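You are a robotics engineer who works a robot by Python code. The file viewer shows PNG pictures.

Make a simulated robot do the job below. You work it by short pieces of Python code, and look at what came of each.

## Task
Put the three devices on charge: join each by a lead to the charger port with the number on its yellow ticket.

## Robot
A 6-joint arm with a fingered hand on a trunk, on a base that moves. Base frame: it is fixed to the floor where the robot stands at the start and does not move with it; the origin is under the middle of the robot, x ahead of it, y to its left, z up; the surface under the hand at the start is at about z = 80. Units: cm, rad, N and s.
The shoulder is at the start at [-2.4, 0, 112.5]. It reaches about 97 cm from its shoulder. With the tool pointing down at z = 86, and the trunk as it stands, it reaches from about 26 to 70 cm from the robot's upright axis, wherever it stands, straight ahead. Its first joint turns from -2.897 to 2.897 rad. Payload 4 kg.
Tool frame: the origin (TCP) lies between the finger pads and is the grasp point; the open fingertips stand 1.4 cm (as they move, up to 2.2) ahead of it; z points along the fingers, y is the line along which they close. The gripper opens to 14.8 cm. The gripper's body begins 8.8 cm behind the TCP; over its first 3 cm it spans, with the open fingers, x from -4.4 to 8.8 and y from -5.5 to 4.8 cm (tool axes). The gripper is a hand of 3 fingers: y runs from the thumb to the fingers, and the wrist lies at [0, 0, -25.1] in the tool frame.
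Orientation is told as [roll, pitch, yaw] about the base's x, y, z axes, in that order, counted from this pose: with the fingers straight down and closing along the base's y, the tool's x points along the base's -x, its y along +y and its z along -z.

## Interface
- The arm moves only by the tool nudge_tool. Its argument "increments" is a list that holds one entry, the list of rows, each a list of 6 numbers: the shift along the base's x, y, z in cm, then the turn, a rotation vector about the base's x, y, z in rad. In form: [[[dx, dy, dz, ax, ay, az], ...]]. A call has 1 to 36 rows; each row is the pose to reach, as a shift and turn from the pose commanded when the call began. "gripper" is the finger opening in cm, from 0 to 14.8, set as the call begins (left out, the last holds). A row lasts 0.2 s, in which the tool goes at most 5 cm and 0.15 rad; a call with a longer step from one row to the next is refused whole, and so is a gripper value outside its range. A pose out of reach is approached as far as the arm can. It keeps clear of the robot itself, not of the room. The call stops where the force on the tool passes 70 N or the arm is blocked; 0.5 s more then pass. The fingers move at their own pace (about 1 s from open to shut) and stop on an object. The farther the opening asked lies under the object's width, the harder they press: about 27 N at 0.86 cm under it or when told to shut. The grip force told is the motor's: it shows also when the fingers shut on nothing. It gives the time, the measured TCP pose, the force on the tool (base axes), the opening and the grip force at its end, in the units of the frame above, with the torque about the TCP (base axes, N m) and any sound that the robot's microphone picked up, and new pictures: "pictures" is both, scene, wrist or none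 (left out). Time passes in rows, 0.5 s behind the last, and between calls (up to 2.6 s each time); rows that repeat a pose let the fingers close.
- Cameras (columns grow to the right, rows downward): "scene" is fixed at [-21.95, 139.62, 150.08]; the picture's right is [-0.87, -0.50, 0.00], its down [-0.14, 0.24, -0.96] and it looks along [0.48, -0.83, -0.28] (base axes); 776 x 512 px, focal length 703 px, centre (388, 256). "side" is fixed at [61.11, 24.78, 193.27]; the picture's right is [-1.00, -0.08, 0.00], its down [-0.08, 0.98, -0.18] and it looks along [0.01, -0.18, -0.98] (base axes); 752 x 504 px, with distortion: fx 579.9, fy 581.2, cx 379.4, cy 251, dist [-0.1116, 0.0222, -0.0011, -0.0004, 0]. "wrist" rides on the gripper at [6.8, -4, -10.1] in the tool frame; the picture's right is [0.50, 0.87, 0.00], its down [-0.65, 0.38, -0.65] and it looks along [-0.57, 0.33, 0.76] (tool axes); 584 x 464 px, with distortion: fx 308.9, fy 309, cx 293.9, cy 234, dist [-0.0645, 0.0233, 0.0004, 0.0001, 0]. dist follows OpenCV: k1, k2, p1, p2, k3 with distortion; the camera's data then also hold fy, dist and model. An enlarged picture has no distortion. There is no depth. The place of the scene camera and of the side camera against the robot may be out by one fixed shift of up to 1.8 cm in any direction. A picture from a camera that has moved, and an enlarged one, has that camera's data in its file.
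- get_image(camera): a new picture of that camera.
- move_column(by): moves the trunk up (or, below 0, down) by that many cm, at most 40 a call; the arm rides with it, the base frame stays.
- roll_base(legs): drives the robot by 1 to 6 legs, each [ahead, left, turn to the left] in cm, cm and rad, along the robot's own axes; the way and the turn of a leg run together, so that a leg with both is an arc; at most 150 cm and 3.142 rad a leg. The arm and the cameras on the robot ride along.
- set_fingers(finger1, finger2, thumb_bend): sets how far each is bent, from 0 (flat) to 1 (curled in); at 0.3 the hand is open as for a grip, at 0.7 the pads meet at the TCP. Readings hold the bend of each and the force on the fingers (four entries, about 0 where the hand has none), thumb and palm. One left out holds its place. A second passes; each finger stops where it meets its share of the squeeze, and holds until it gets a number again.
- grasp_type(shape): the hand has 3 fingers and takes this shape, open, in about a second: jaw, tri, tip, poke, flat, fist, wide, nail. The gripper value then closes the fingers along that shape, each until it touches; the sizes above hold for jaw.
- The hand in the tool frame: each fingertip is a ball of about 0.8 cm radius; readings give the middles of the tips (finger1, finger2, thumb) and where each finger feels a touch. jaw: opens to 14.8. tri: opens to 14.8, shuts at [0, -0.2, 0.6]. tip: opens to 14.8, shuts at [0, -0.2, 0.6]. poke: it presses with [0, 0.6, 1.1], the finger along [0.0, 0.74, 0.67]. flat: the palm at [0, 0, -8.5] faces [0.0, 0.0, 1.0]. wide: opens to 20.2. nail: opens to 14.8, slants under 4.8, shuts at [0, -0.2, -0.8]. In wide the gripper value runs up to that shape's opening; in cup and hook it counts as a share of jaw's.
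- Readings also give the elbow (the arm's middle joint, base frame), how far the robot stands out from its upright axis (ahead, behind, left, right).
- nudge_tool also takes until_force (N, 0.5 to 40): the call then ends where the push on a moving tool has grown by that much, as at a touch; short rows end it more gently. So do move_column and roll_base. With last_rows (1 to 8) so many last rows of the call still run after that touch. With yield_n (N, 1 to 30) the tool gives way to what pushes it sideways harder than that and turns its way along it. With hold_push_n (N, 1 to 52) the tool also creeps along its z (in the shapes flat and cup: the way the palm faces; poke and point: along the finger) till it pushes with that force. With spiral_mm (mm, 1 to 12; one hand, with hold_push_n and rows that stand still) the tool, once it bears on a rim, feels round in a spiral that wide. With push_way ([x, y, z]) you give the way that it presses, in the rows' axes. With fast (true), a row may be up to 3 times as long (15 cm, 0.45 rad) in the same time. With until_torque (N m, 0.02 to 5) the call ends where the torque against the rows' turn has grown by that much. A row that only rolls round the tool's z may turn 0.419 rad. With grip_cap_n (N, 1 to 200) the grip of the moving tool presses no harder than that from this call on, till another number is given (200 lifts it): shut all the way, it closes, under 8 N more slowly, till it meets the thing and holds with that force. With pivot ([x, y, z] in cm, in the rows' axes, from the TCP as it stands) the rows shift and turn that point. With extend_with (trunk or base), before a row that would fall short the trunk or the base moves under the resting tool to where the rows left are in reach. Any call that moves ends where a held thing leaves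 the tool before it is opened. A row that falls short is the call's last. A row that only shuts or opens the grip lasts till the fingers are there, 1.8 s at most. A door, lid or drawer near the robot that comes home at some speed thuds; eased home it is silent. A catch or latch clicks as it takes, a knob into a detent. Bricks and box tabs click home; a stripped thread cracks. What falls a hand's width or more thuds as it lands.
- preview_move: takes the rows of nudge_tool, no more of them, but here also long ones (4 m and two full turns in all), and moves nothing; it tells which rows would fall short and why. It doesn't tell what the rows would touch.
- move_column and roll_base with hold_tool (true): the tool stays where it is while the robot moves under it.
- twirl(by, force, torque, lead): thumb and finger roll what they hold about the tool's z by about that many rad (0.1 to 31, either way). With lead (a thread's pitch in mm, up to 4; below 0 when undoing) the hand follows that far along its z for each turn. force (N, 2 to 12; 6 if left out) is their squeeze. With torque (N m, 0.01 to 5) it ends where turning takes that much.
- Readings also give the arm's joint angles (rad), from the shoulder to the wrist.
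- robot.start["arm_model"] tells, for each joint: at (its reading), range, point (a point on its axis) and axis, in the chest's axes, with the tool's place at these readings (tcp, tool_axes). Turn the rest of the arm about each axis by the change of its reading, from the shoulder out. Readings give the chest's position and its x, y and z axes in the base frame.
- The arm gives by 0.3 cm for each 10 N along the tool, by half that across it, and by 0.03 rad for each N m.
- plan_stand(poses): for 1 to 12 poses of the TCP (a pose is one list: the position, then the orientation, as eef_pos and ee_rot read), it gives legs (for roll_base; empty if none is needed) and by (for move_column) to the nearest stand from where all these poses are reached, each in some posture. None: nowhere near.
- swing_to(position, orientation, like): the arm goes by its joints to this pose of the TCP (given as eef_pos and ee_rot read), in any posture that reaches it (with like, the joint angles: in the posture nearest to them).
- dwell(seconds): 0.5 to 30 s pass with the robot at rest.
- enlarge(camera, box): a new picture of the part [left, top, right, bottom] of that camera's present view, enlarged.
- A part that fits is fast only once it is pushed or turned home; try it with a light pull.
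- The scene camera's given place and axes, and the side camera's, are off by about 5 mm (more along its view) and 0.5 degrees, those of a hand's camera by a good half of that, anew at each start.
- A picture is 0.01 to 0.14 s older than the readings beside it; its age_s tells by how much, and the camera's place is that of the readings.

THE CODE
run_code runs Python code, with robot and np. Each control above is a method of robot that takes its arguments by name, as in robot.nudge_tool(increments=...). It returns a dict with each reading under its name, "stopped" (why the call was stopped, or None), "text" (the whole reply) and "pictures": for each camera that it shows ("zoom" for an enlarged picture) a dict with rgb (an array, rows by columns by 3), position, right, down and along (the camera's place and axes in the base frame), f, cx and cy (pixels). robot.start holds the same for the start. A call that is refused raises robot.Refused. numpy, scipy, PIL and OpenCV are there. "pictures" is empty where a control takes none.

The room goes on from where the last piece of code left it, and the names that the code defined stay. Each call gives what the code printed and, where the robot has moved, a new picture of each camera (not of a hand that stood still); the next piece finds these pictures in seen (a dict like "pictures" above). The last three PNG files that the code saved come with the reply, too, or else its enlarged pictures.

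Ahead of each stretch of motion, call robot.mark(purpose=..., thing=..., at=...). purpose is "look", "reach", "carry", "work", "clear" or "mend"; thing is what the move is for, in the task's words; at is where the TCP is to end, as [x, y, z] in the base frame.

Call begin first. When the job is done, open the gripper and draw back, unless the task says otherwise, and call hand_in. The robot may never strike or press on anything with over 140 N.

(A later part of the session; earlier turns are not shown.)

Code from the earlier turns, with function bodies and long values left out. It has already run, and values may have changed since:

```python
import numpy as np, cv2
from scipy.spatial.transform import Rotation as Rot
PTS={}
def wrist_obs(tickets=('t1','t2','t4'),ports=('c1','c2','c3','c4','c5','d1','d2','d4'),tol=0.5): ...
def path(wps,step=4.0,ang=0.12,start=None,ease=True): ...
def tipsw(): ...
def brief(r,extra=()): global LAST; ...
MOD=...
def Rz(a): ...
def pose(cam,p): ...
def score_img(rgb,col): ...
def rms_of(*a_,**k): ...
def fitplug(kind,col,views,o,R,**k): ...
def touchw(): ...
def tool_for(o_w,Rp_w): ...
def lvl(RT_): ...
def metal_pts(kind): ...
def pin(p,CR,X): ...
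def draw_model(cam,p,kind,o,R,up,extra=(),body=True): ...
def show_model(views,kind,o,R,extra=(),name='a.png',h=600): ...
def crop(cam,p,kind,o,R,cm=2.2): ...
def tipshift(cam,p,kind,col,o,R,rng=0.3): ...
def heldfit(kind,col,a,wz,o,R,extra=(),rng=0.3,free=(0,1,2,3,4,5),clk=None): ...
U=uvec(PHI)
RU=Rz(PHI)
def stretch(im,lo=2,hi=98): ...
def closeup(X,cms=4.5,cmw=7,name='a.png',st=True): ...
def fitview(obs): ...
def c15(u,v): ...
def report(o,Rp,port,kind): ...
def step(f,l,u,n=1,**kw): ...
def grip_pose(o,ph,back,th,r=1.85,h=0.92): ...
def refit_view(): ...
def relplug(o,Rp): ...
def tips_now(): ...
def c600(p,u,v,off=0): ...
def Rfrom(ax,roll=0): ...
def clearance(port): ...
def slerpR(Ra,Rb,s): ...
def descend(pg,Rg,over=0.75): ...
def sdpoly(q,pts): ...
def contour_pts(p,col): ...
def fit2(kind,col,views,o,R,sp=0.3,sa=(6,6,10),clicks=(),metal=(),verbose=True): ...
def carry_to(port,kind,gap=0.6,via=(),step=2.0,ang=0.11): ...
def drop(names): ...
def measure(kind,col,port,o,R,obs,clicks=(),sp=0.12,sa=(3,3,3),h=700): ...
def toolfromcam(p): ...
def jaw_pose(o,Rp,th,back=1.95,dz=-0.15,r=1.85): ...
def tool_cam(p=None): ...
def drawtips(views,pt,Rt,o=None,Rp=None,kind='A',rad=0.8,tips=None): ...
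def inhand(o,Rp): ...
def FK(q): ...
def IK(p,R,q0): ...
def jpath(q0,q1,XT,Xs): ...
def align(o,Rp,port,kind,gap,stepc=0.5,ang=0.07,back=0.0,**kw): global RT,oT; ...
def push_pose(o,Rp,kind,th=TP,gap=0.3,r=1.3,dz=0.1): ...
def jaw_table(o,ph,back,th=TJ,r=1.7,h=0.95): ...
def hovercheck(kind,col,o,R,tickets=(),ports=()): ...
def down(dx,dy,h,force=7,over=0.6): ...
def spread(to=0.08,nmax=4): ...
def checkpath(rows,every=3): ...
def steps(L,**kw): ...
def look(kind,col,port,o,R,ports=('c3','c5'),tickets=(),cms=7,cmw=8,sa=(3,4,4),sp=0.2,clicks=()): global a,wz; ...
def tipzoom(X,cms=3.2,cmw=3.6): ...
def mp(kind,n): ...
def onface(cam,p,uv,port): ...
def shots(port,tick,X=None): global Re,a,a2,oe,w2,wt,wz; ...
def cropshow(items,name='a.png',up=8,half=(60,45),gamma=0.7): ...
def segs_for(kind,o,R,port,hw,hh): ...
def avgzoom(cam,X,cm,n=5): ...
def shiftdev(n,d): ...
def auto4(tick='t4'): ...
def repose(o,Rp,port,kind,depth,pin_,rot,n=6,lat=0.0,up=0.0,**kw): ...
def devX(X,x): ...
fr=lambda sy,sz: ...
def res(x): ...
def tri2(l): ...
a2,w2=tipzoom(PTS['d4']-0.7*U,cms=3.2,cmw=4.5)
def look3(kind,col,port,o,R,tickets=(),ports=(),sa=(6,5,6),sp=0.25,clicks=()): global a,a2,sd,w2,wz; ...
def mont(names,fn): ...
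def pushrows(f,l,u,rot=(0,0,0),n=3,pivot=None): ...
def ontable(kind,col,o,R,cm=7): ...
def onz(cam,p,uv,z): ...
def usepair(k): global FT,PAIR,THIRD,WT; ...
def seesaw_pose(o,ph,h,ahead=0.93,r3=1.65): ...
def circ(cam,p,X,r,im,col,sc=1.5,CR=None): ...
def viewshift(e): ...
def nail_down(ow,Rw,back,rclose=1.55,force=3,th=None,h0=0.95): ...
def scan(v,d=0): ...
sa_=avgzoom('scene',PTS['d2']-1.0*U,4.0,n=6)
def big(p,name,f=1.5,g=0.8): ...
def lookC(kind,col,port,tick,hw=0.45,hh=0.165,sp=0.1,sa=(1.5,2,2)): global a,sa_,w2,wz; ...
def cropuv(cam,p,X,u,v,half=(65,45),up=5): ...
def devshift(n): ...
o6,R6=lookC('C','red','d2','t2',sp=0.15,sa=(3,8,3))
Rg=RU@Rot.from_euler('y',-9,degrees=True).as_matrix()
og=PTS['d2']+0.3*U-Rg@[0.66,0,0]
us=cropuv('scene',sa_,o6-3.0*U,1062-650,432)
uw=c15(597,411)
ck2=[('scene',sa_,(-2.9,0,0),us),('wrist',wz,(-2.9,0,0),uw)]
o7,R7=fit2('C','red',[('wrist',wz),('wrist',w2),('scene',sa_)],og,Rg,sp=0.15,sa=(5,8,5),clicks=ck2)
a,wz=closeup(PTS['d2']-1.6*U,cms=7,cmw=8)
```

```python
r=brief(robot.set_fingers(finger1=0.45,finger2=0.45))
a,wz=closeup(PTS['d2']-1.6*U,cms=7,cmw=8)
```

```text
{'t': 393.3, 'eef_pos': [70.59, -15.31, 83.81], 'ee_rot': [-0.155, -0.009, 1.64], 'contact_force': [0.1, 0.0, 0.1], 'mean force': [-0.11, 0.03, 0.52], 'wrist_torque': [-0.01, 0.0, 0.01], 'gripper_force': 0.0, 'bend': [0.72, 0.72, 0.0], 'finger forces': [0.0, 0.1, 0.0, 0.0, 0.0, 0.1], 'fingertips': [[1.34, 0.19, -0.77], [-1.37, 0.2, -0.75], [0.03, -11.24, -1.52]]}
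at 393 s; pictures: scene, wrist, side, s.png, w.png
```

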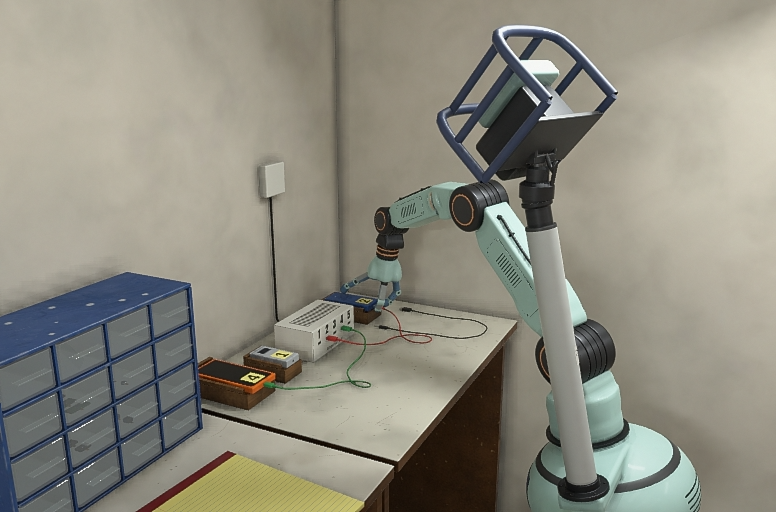

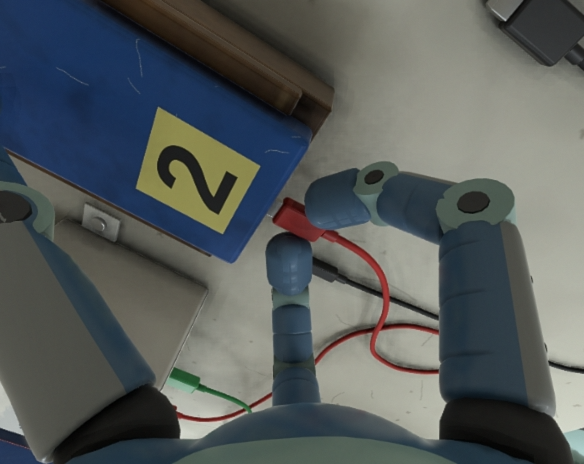

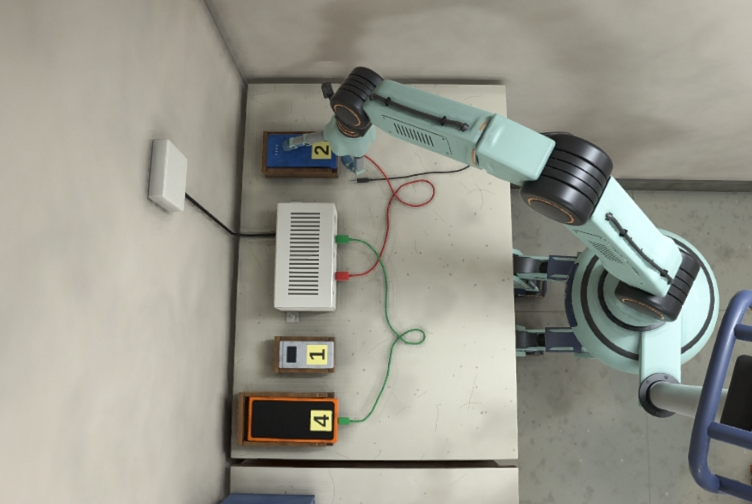

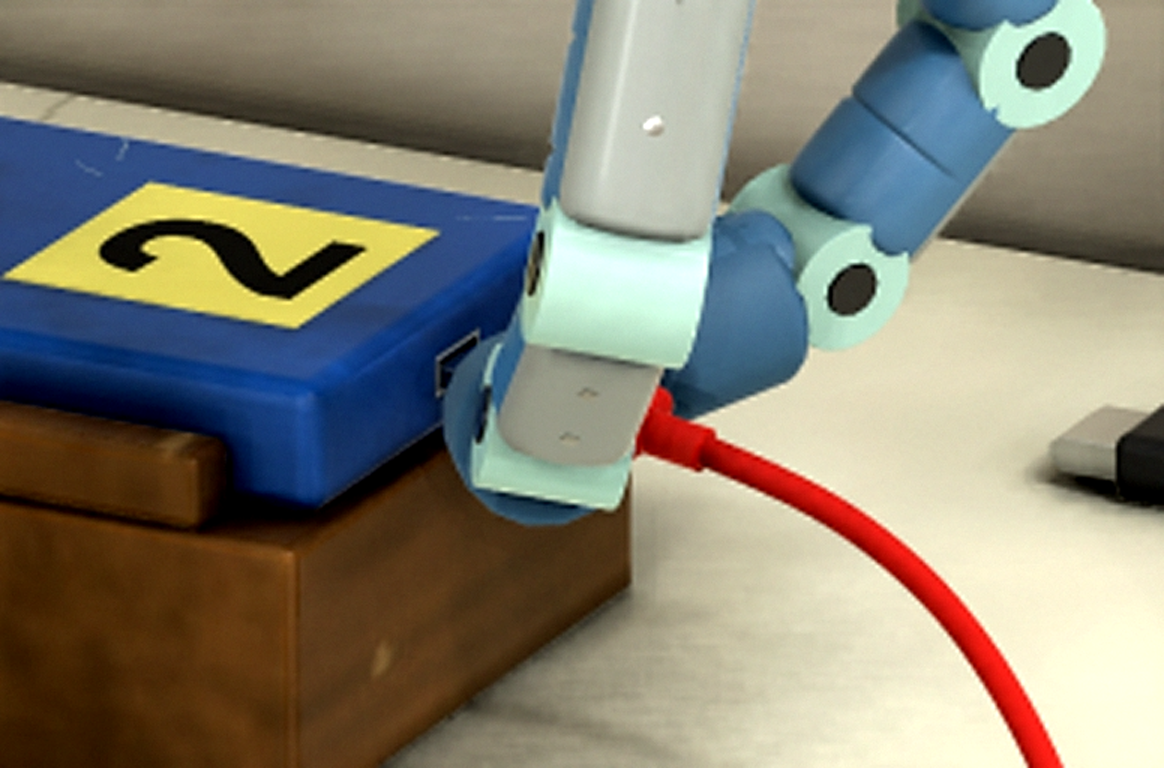

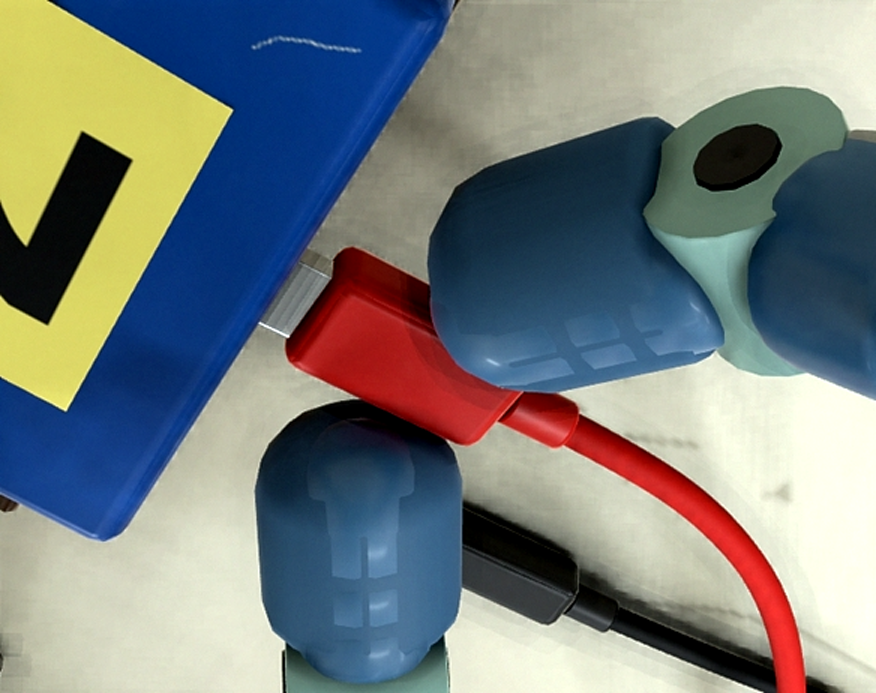

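```python
wrist_obs(('t2',),()); refit_view()
o7,R7=fit2('C','red',[('wrist',wz),('scene',a)],o7,R7,sp=0.08,sa=(3,4,3),clicks=[('scene',a,(-2.9,0,0),c15(706,449))]); report(o7,R7,'d2','C')
pp,Rp_=push_pose(o7,RU,'C',gap=0.3,r=1.1,dz=-0.05)
p_,R_=tool_cam(); print(pp,p_,(pp-p_)@RU)
pm=p_-0.9*U+[0,0,0.5]
rows=path([(pm,slerpR(R_,Rp_,0.25)),(pp,Rp_)],step=0.5,ang=0.06,start=(p_,R_)); print(len(rows)); checkpath(rows)
```

```text
[('t2', array([-0.04,  0.24]))]
view e [ 0.072 -0.243 -0.038  0.    -0.     0.001] res [ 0.003  0.01  -0.005 -0.004  0.006  0.004 -0.002 -0.016]
plug o [ 71.571 -15.323  84.068] rpy [-2.7 -7.8  4. ] sd [0.02 0.03 0.04] [2.6 1.5 1.1] n,rms [(63, 0.01)] clk [-0.  0.]
tip rel. port (ahead,left,up) [ 0.33   0.03  -0.016] angles rel [-2.7 -7.8 -0.3]
[ 68.536 -15.551  84.813] [ 70.478 -15.59   83.647] [-1.934  0.185  1.165]
9
wrist [[0.21, 1.02, 2.56], [0.34, 0.84, 2.43], [0.6, 0.65, 2.17]] min|q5| 0.6032753662966263 max dq 0.09955038977094777
every row is in reach
fingertips at the last pose, as now bent (base frame): [[68.1, -16.8, 85.5], [67.9, -14.0, 85.5], [77.5, -14.7, 91.8]]
at 393 s; pictures: scene, wrist, side, 1654_zoom.png
```

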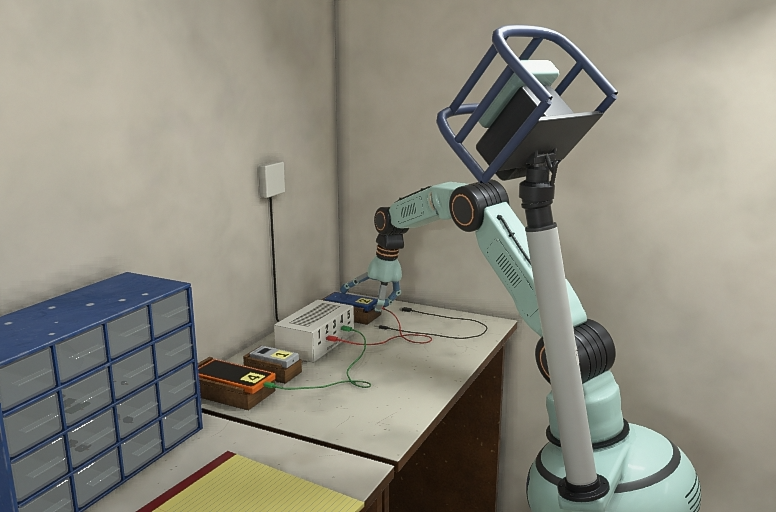

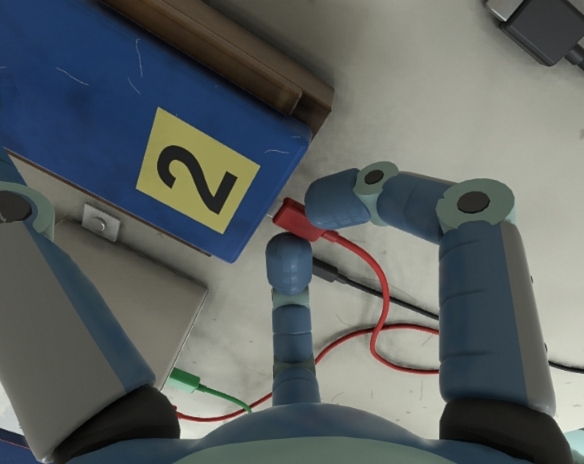

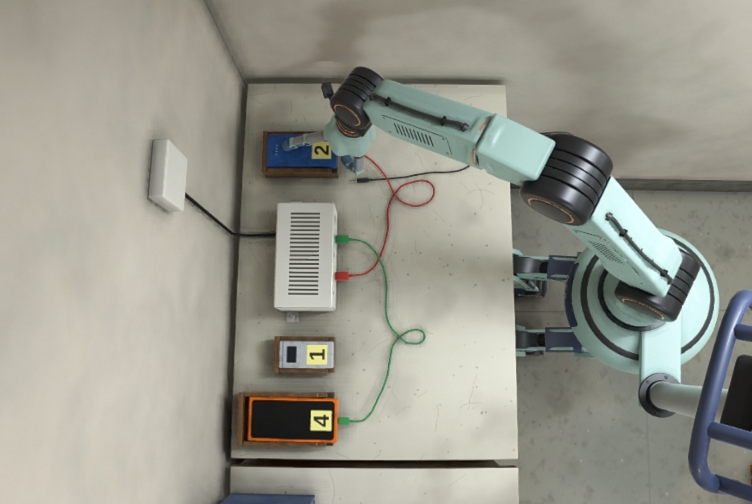

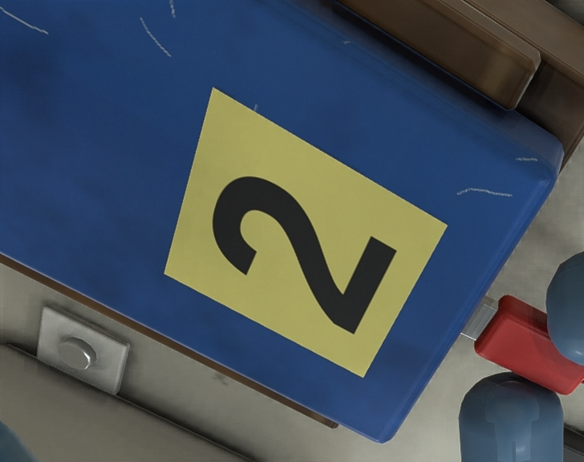

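```python
robot.mark(purpose="reach",thing="rear of the red lead's small plug",at=[float(x) for x in pp])
r=brief(robot.nudge_tool(increments=[rows],grip_cap_n=200),('joint angles',))
a,wz=closeup(PTS['d2']-2.2*U,cms=7,cmw=9)
wrist_obs(('t2',),()); refit_view()
o7,R7=fit2('C','red',[('wrist',wz),('scene',a)],o7,R7,sp=0.08,sa=(3,4,3)); report(o7,R7,'d2','C'); inhand(o7,RU)
p_,R_=tool_cam(); print((pp-p_)@RU)
```

```text
{'t': 395.6, 'eef_pos': [68.56, -15.35, 84.83], 'ee_rot': [-0.526, -0.002, 1.643], 'contact_force': [0.0, -0.5, 0.3], 'wrist_torque': [-0.01, 0.0, -0.02], 'gripper_force': 0.1, 'bend': [0.45, 0.45, 0.01], 'finger forces': [0.0, 0.0, 0.1, 0.1, 0.0, 0.0], 'fingertips': [[4.68, 2.7, 0.51], [-4.85, 2.7, 0.59], [0.03, -11.24, -1.52]], 'joint angles': [0.518, 0.281, 0.0, 1.719, 0.719, 0.602, 2.053]}
[('t2', array([0.05, 0.3 ]))]
view e [ 0.246 -0.157 -0.09  -0.     0.001  0.001] res [ 0.007  0.01   0.     0.002 -0.001 -0.004 -0.008 -0.015]
plug o [ 71.594 -15.328  84.09 ] rpy [-2.9 -7.4  1.6] sd [0.02 0.01 0.01] [2.  0.7 0.6] n,rms [(108, 0.009), (80, 0.01)] clk []
tip rel. port (ahead,left,up) [ 0.352 -0.004  0.002] angles rel [-2.9 -7.4 -2.7]
tips [[-5.1, -4.72, -1.22], [-5.05, 4.81, -1.28], [5.95, -0.1, 7.53]]
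hand rel [  0.1 -30.1  -0.2]
[-0.052  0.05   0.142]
at 396 s; pictures: scene, wrist, side, s.png, w.png
```

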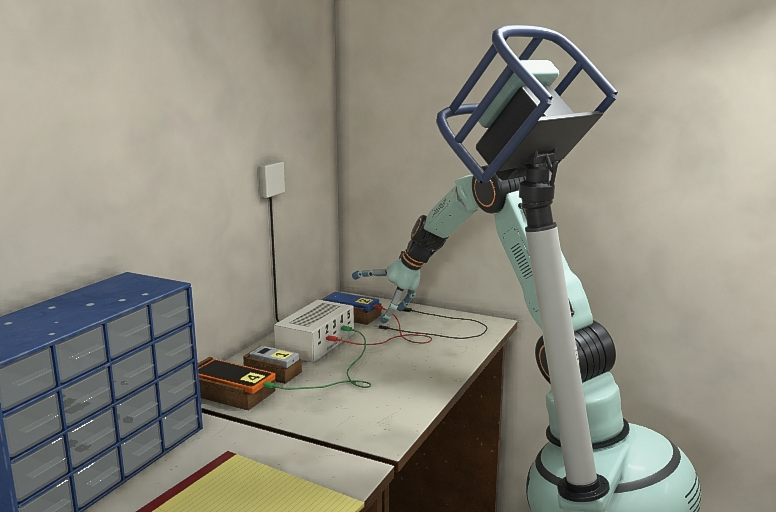

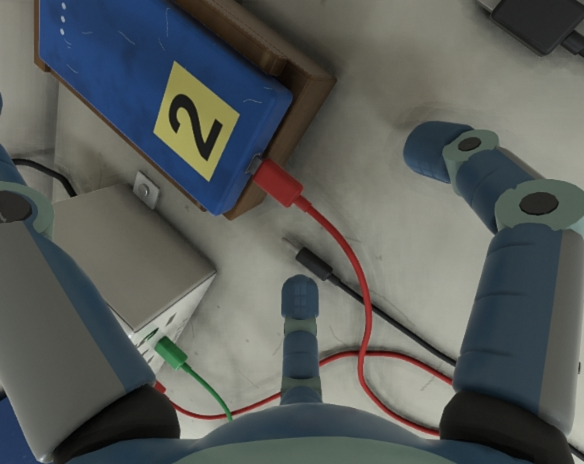

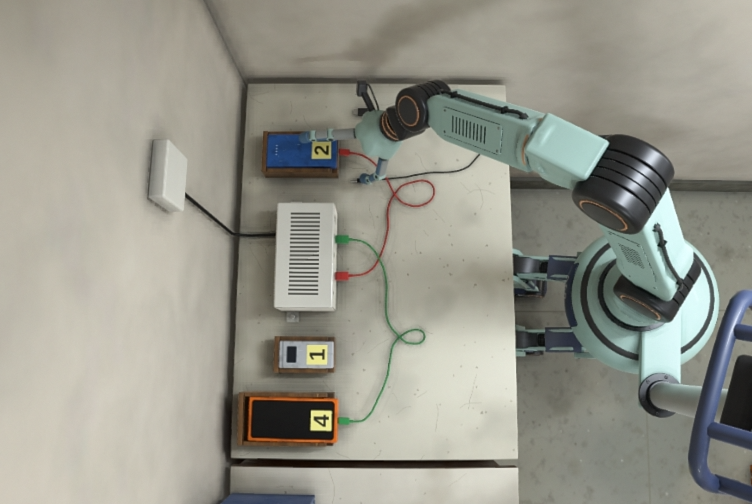

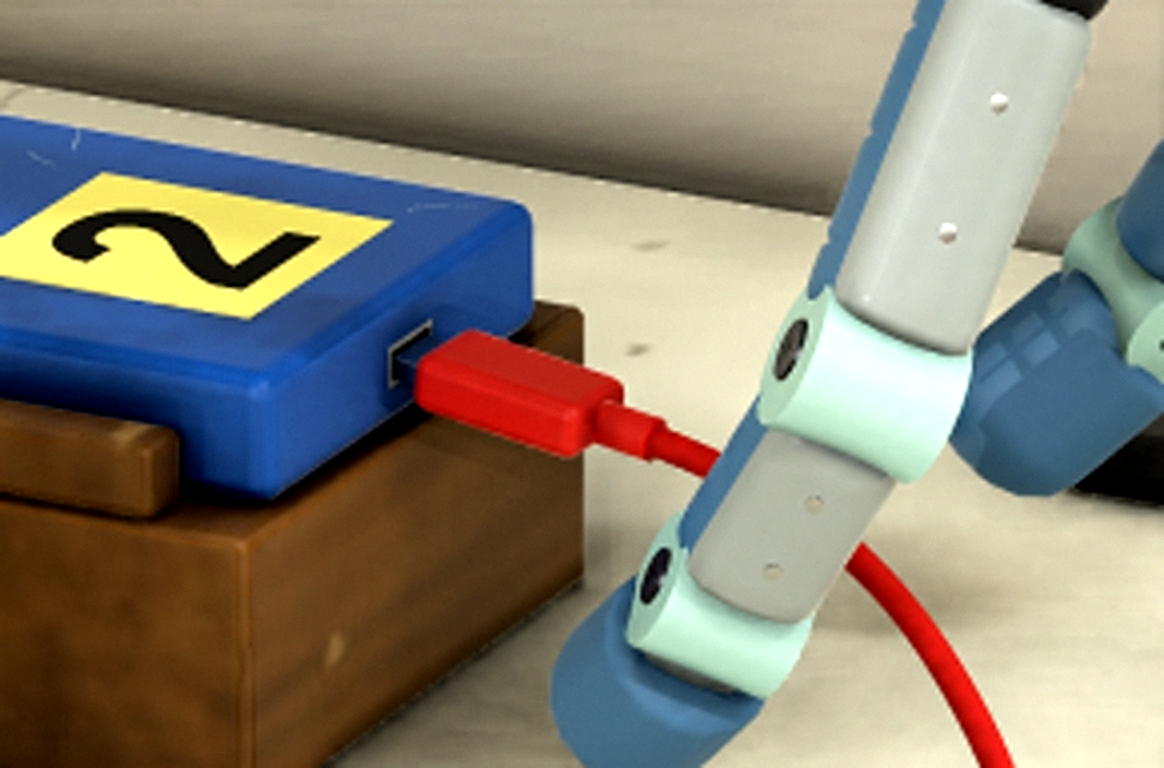

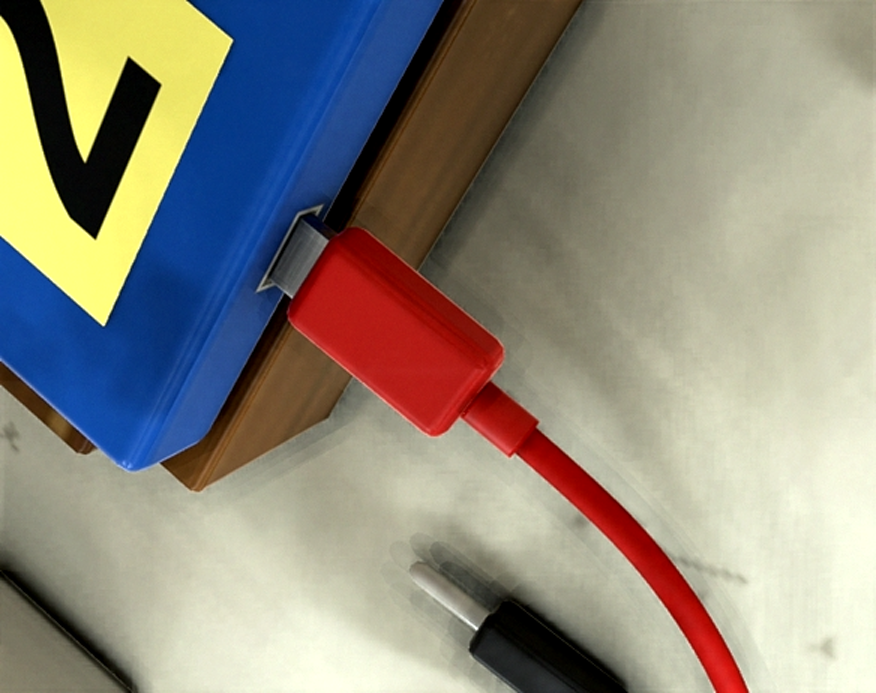

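```python
robot.mark(purpose="work",thing="press the red lead's small plug home",at=[float(x) for x in pp+1.2*U])
r=brief(robot.set_fingers(finger1=0.69,finger2=0.69))
a,wz=closeup(PTS['d2']-2.2*U,cms=7,cmw=9)
wrist_obs(('t2',),()); refit_view()
o7,R7=fit2('C','red',[('wrist',wz),('scene',a)],o7,R7,sp=0.08,sa=(3,4,3)); report(o7,R7,'d2','C'); inhand(o7,R7)
```

```text
{'t': 396.8, 'eef_pos': [68.56, -15.35, 84.86], 'ee_rot': [-0.526, -0.002, 1.643], 'contact_force': [-0.8, -0.6, -0.1], 'mean force': [0.08, -0.1, -0.13], 'wrist_torque': [0.02, -0.02, 0.02], 'gripper_force': 0.1, 'bend': [0.63, 0.64, 0.01], 'finger forces': [0.0, 0.0, 0.0, 0.0, 0.1, 0.0], 'fingertips': [[1.62, 0.87, 0.81], [-1.56, 0.95, 0.83], [0.03, -11.24, -1.52]]}
[('t2', array([0.03, 0.3 ]))]
view e [ 0.223 -0.169 -0.097 -0.     0.001  0.001] res [ 0.006  0.01   0.     0.002 -0.001 -0.005 -0.006 -0.014]
plug o [ 71.598 -15.333  84.094] rpy [-3.2 -7.6  1.3] sd [0.02 0.01 0.01] [2.  0.8 0.7] n,rms [(107, 0.008), (73, 0.01)] clk []
tip rel. port (ahead,left,up) [ 0.355 -0.012  0.008] angles rel [-3.2 -7.6 -3. ]
tips [[-3.33, -1.83, -0.2], [-3.55, 1.34, -0.05], [6.87, -0.17, 6.71]]
hand rel [  3.9 -22.7   1.3]
at 397 s; pictures: scene, wrist, side, s.png, w.png
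```

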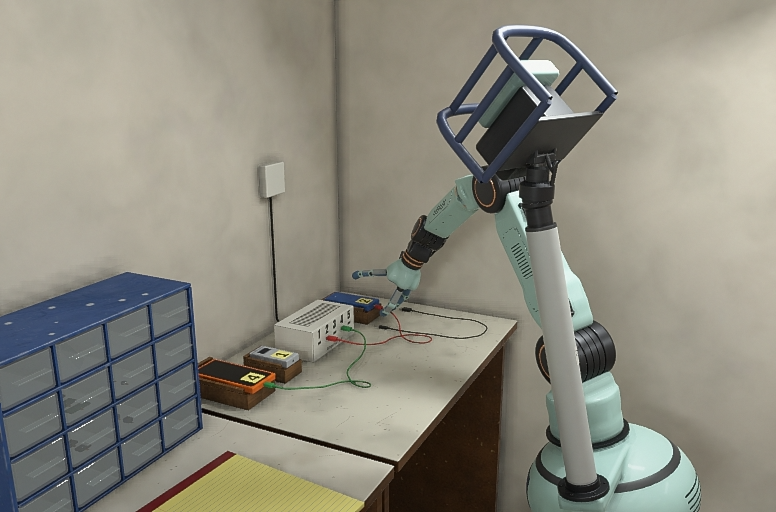

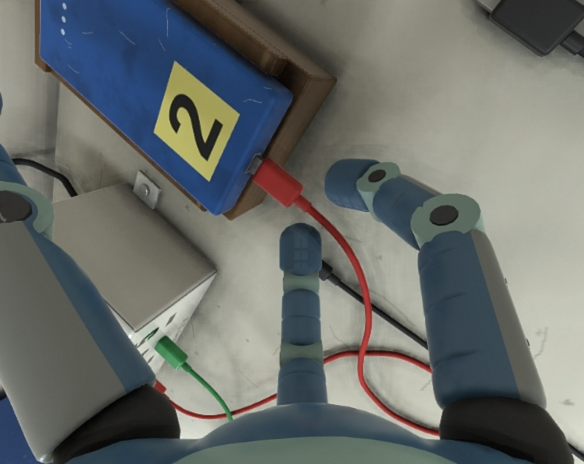

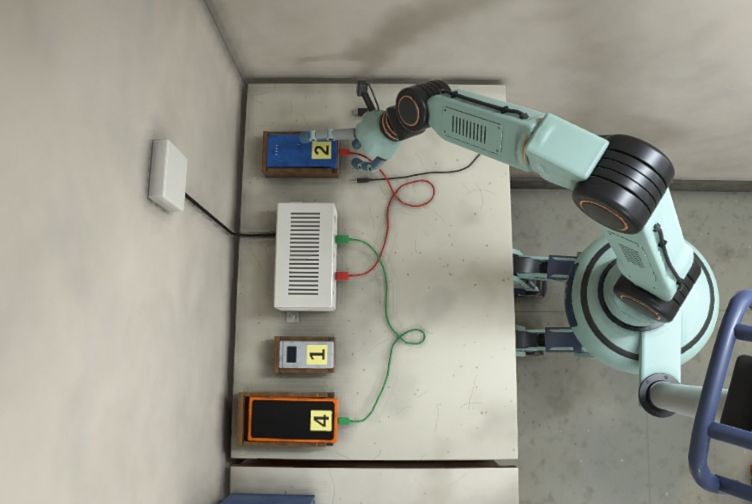

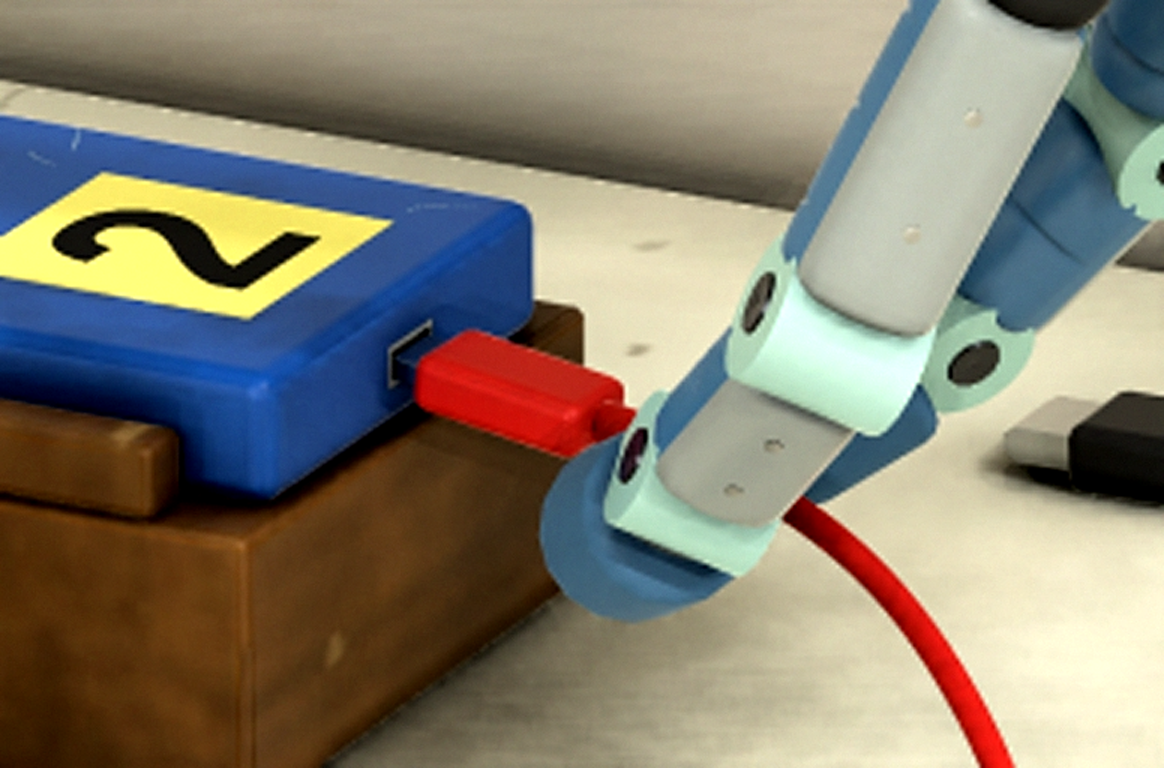

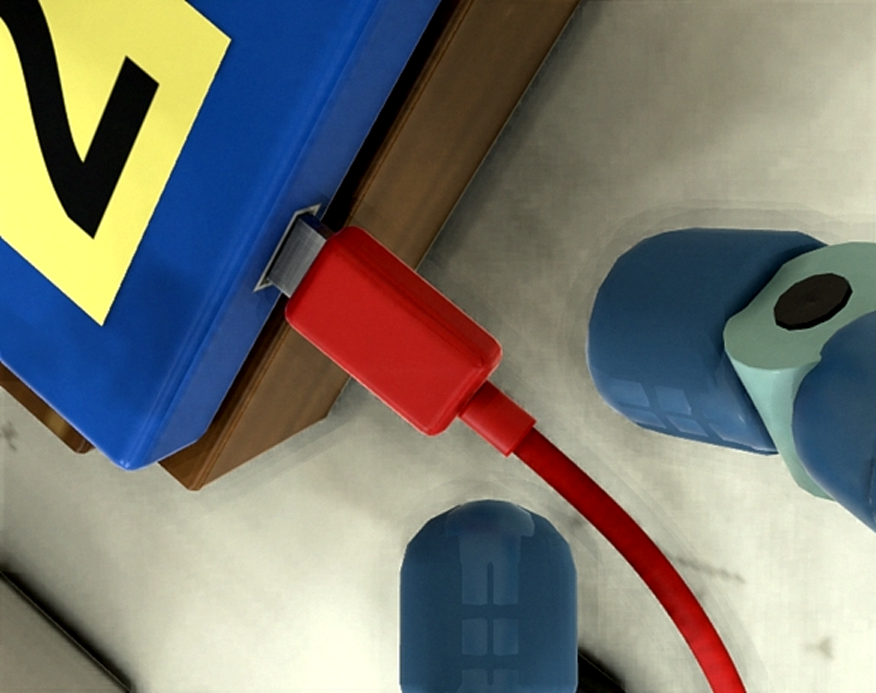

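```python
r=steps([(0.05,0.12,0),(0.15,0.17,0),(0.3,0.17,0)])
def lookV(kind,col,port,tick,o,R,ports=()):
    global a,wz
    a,wz=closeup(PTS[port]-2.2*U,cms=7,cmw=9)
    wrist_obs(tick,ports); refit_view()
    o_,R_2=fit2(kind,col,[('wrist',wz),('scene',a)],o,R,sp=0.15,sa=(3,4,3)); report(o_,R_2,port,kind); inhand(o_,R_2)
    return o_,R_2
o7,R7=lookV('C','red','d2',('t2',),o7,R7)
```

```text
{'t': 397.9, 'eef_pos': [68.64, -15.17, 84.86], 'ee_rot': [-0.526, -0.002, 1.643], 'contact_force': [-1.1, -0.2, -0.2], 'wrist_torque': [0.03, 0.02, 0.0], 'gripper_force': 0.1, 'bend': [0.69, 0.68, 0.01], 'finger forces': [0.6, 0.0, 0.0, 0.1, 0.0, 0.0], 'fingertips': [[0.94, 0.49, 0.61], [-0.94, 0.66, 0.74], [0.03, -11.24, -1.52]], 'touch': [[0.69, -0.05, 0.91], None, None]}
[('t2', array([-0.03,  0.23]))]
view e [ 0.142 -0.156 -0.106 -0.     0.001  0.001] res [ 0.003  0.008  0.004  0.003 -0.002 -0.002 -0.004 -0.013]
plug o [ 71.597 -15.297  84.106] rpy [-3.4 -6.  -1.2] sd [0.03 0.01 0.01] [2.1 1.1 0.9] n,rms [(93, 0.01), (49, 0.009)] clk []
tip rel. port (ahead,left,up) [ 0.358 -0.005  0.001] angles rel [-3.4 -6.  -5.5]
tips [[-2.86, -1.09, 0.17], [-3.14, 0.78, 0.11], [6.85, 0.25, 7.01]]
touch [[-2.27, -0.78, 0.14]]
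hand rel [  4.5 -24.4   3.5]
at 398 s; pictures: scene, wrist, side, s.png, w.png
```

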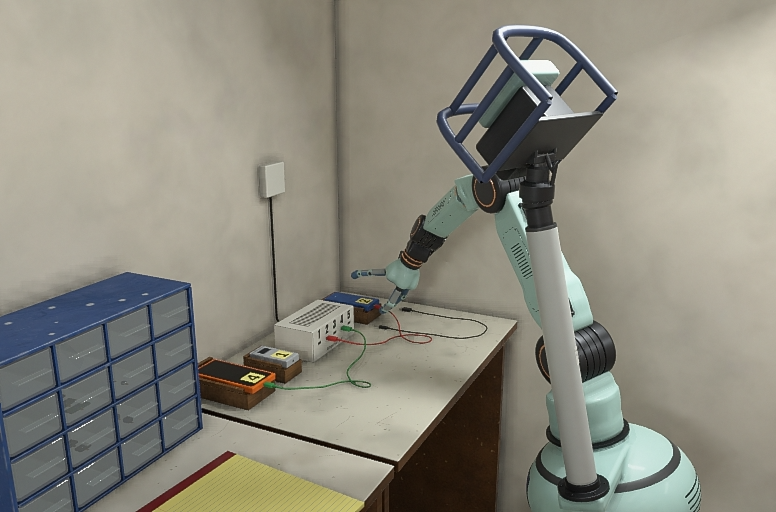

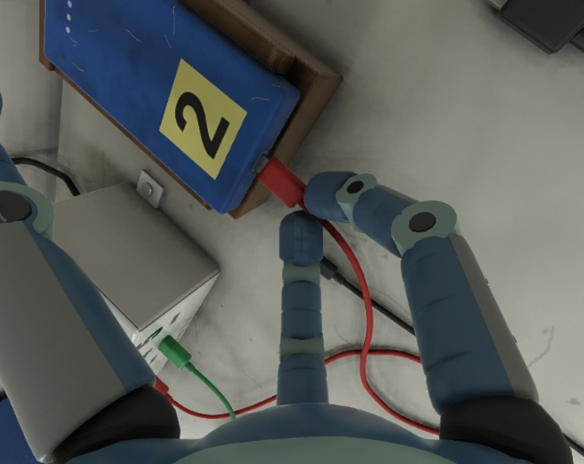

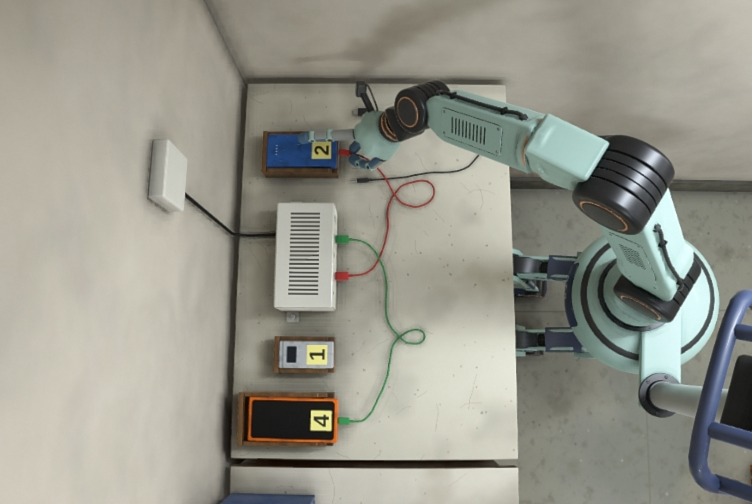

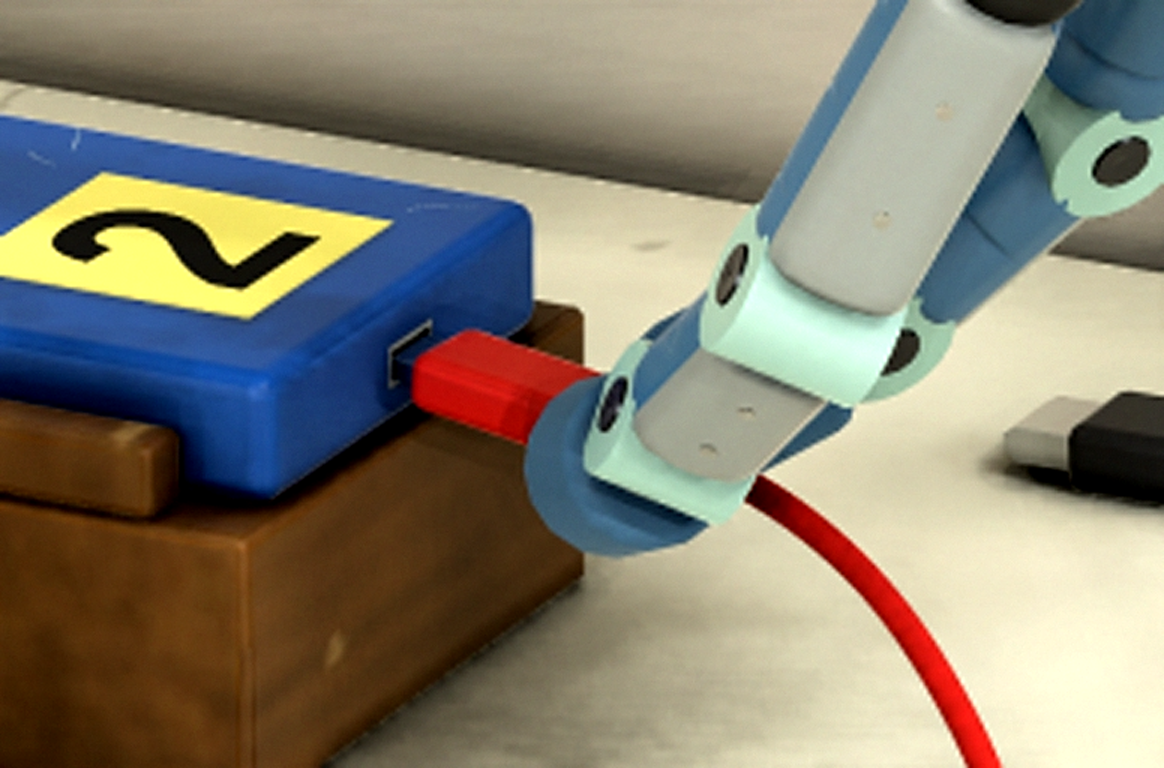

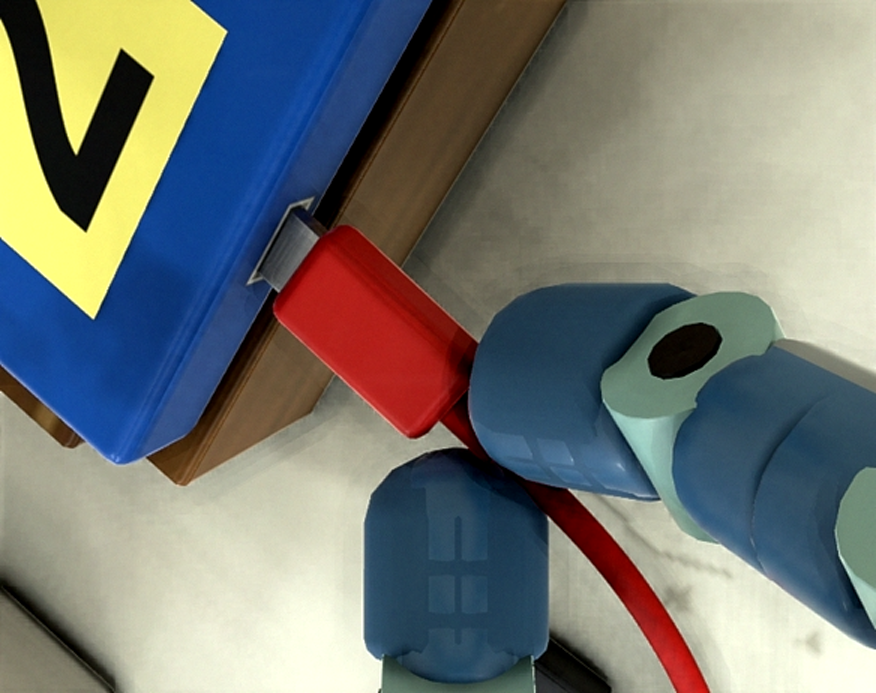

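```python
r=brief(robot.set_fingers(finger1=0.70,finger2=0.71))
r=steps([(0.1,-0.05,0),(0.25,-0.1,0),(0.4,-0.15,0)])
o7,R7=lookV('C','red','d2',('t2',),o7,R7)
```

```text
{'t': 399.2, 'eef_pos': [68.65, -15.2, 84.86], 'ee_rot': [-0.523, -0.004, 1.641], 'contact_force': [-2.7, 0.9, -1.4], 'mean force': [-3.08, -0.23, -0.14], 'wrist_torque': [-0.04, 0.04, -0.02], 'gripper_force': 0.8, 'bend': [0.69, 0.7, 0.01], 'finger forces': [0.9, 0.1, 0.0, 0.0, 0.0, 0.1], 'fingertips': [[1.08, 0.42, 0.51], [-0.67, 0.49, 0.52], [0.03, -11.24, -1.52]], 'touch': [[0.8, -0.16, 0.84], None, None]}
{'t': 400.4, 'eef_pos': [68.94, -15.29, 84.82], 'ee_rot': [-0.521, -0.004, 1.642], 'contact_force': [-9.4, -0.6, 0.7], 'wrist_torque': [-0.01, 0.06, -0.05], 'gripper_force': 4.0, 'bend': [0.67, 0.71, 0.01], 'finger forces': [4.1, 3.7, 0.0, 0.0, 0.0, 0.0], 'fingertips': [[1.31, 0.51, 0.62], [-0.37, 0.5, 0.36], [0.03, -11.24, -1.52]], 'touch': [[1.09, -0.13, 0.73], [-0.13, 0.0, 0.7], None]}
[('t2', array([0.05, 0.16]))]
view e [ 0.117 -0.098  0.003  0.     0.     0.   ] res [ 0.003  0.006  0.003 -0.002 -0.005  0.002 -0.003 -0.01 ]
plug o [ 71.669 -15.323  84.32 ] rpy [-5.  -2.   3.3] sd [0.1  0.01 0.01] [2.2 2.1 1.5] n,rms [(73, 0.012), (44, 0.029)] clk []
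tip rel. port (ahead,left,up) [0.433 0.015 0.169] angles rel [-5. -2. -1.]
tips [[-2.75, -1.22, -0.29], [-2.89, 0.43, 0.1], [6.62, -0.51, 7.19]]
touch [[-2.14, -1.02, -0.07], [-2.28, 0.2, 0.01]]
hand rel [  6.  -27.8  -2. ]
at 402 s; pictures: scene, wrist, side, s.png, w.png
```

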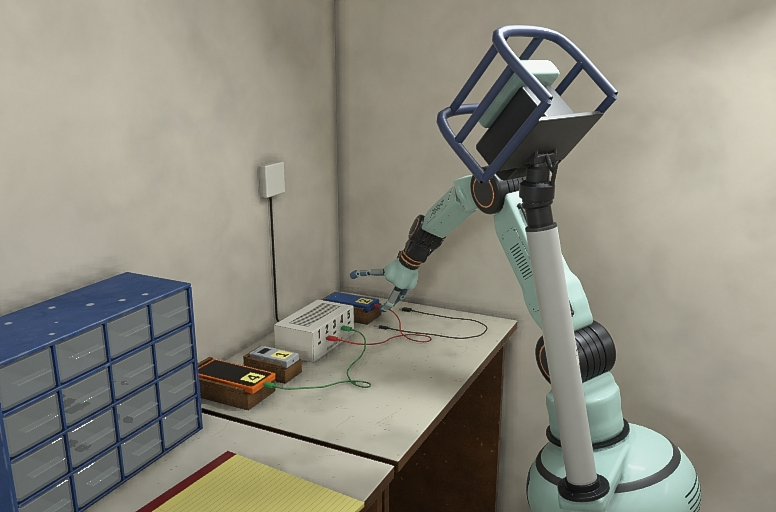

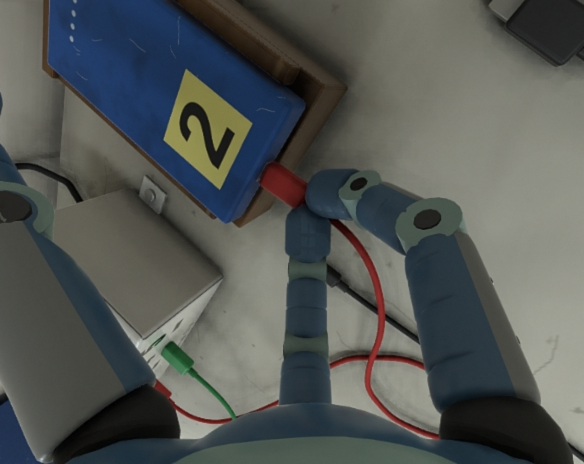

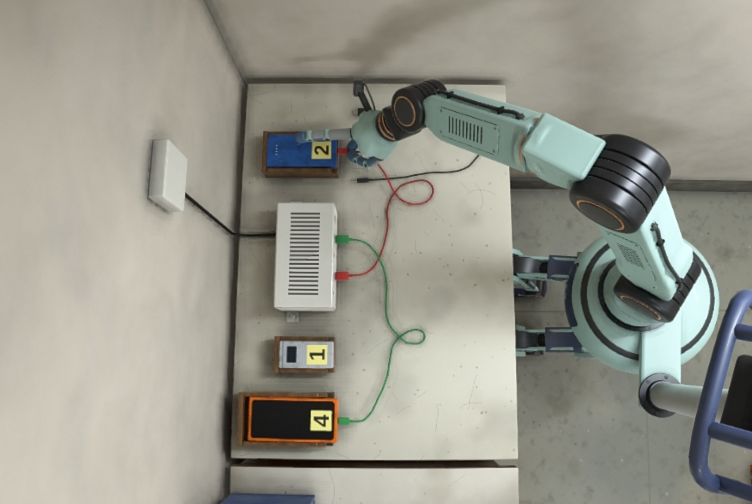

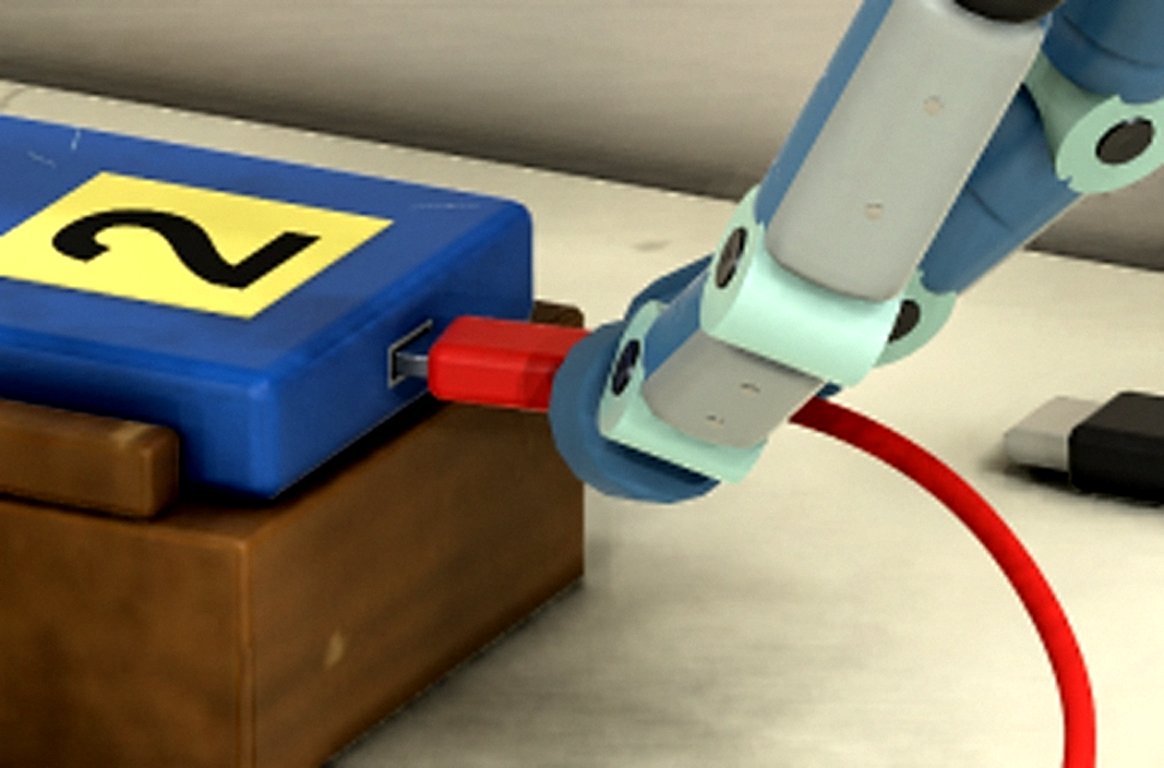

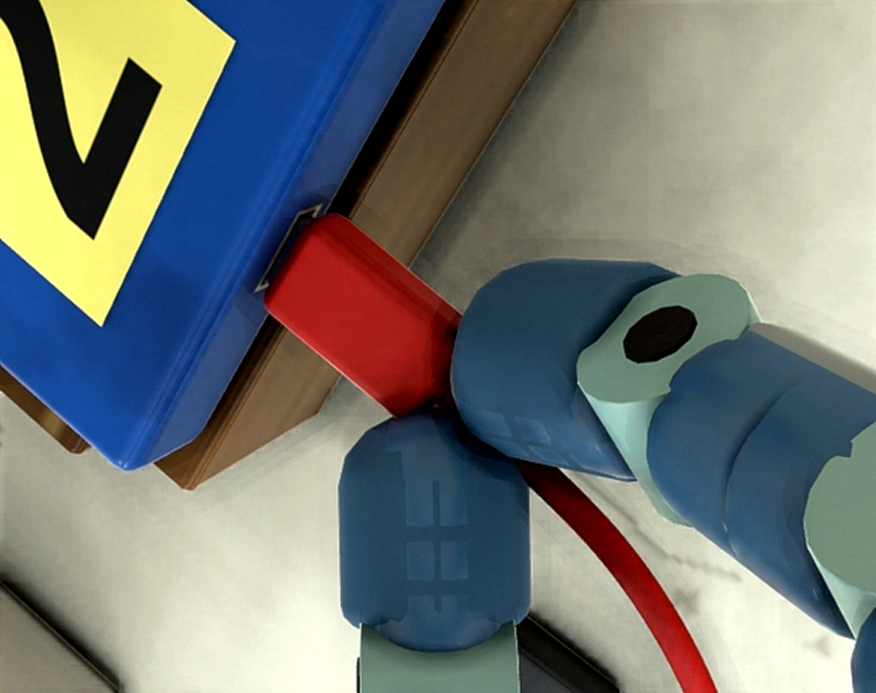

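```python
def fitin(kind,col,port,depth,best=True,pitches=(-8,-3,2,7),yaws=(-5,0,5),clicks=()):
    res=[]
    import io,contextlib
    for pi_ in pitches:
        for ya in yaws:
            Rg=RU@Rot.from_euler('xyz',[0,pi_,ya],degrees=True).as_matrix(); og=PTS[port]+depth*U-Rg@[MOD[kind]['l'],0,0]
            b=io.StringIO()
            with contextlib.redirect_stdout(b):
                o_,R_2=fit2(kind,col,[('wrist',wz),('scene',a)],og,Rg,sp=0.1,sa=(3,4,4),clicks=clicks); report(o_,R_2,port,kind)
            nr=eval(b.getvalue().split('n,rms')[1].split('clk')[0]); sc_=sum(n_*np.exp(-(e_/0.02)**2) for n_,e_ in nr)
            res.append((sc_,o_,R_2,b.getvalue()))
    res.sort(key=lambda x:-x[0])
    for x in res[:3]: print(round(x[0],1),x[3],end='')
    return res[0][1],res[0][2]
o7,R7=fitin('C','red','d2',0.4); inhand(o7,R7); inhand(PTS['d2'],RU)
show_model([('scene',a),('wrist',wz)],'C',o7,R7,name='a.png',h=700)
```

```text
89.0 plug o [ 71.67  -15.256  84.21 ] rpy [-1.9  3.1  6.7] sd [0.08 0.01 0.01] [2.  1.2 1.1] n,rms [(73, 0.014), (50, 0.007)] clk []
tip rel. port (ahead,left,up) [0.438 0.12  0.002] angles rel [-1.9  3.1  2.4]
87.3 plug o [ 71.672 -15.255  84.2  ] rpy [-1.7  3.6  6.6] sd [0.08 0.01 0.01] [2.  1.2 1.1] n,rms [(73, 0.014), (50, 0.008)] clk []
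tip rel. port (ahead,left,up) [ 0.44   0.12  -0.015] angles rel [-1.7  3.6  2.3]
85.6 plug o [ 71.674 -15.258  84.222] rpy [-2.   2.5  6.7] sd [0.09 0.01 0.01] [2.  1.3 1.1] n,rms [(73, 0.014), (50, 0.009)] clk []
tip rel. port (ahead,left,up) [0.443 0.119 0.021] angles rel [-2.   2.5  2.4]
tips [[-2.81, -1.14, -0.36], [-2.86, 0.54, -0.07], [5.94, -0.57, 7.86]]
touch [[-2.2, -0.95, -0.09], [-2.27, 0.27, -0.09]]
hand rel [  2.7 -32.8  -4. ]
tips [[-2.99, -1.17, -0.13], [-3.1, 0.51, 0.11], [6.14, 0.05, 7.58]]
touch [[-2.38, -0.95, 0.09], [-2.5, 0.27, 0.06]]
hand rel [  0.3 -29.8  -0.3]
at 402 s; pictures: a.png
```

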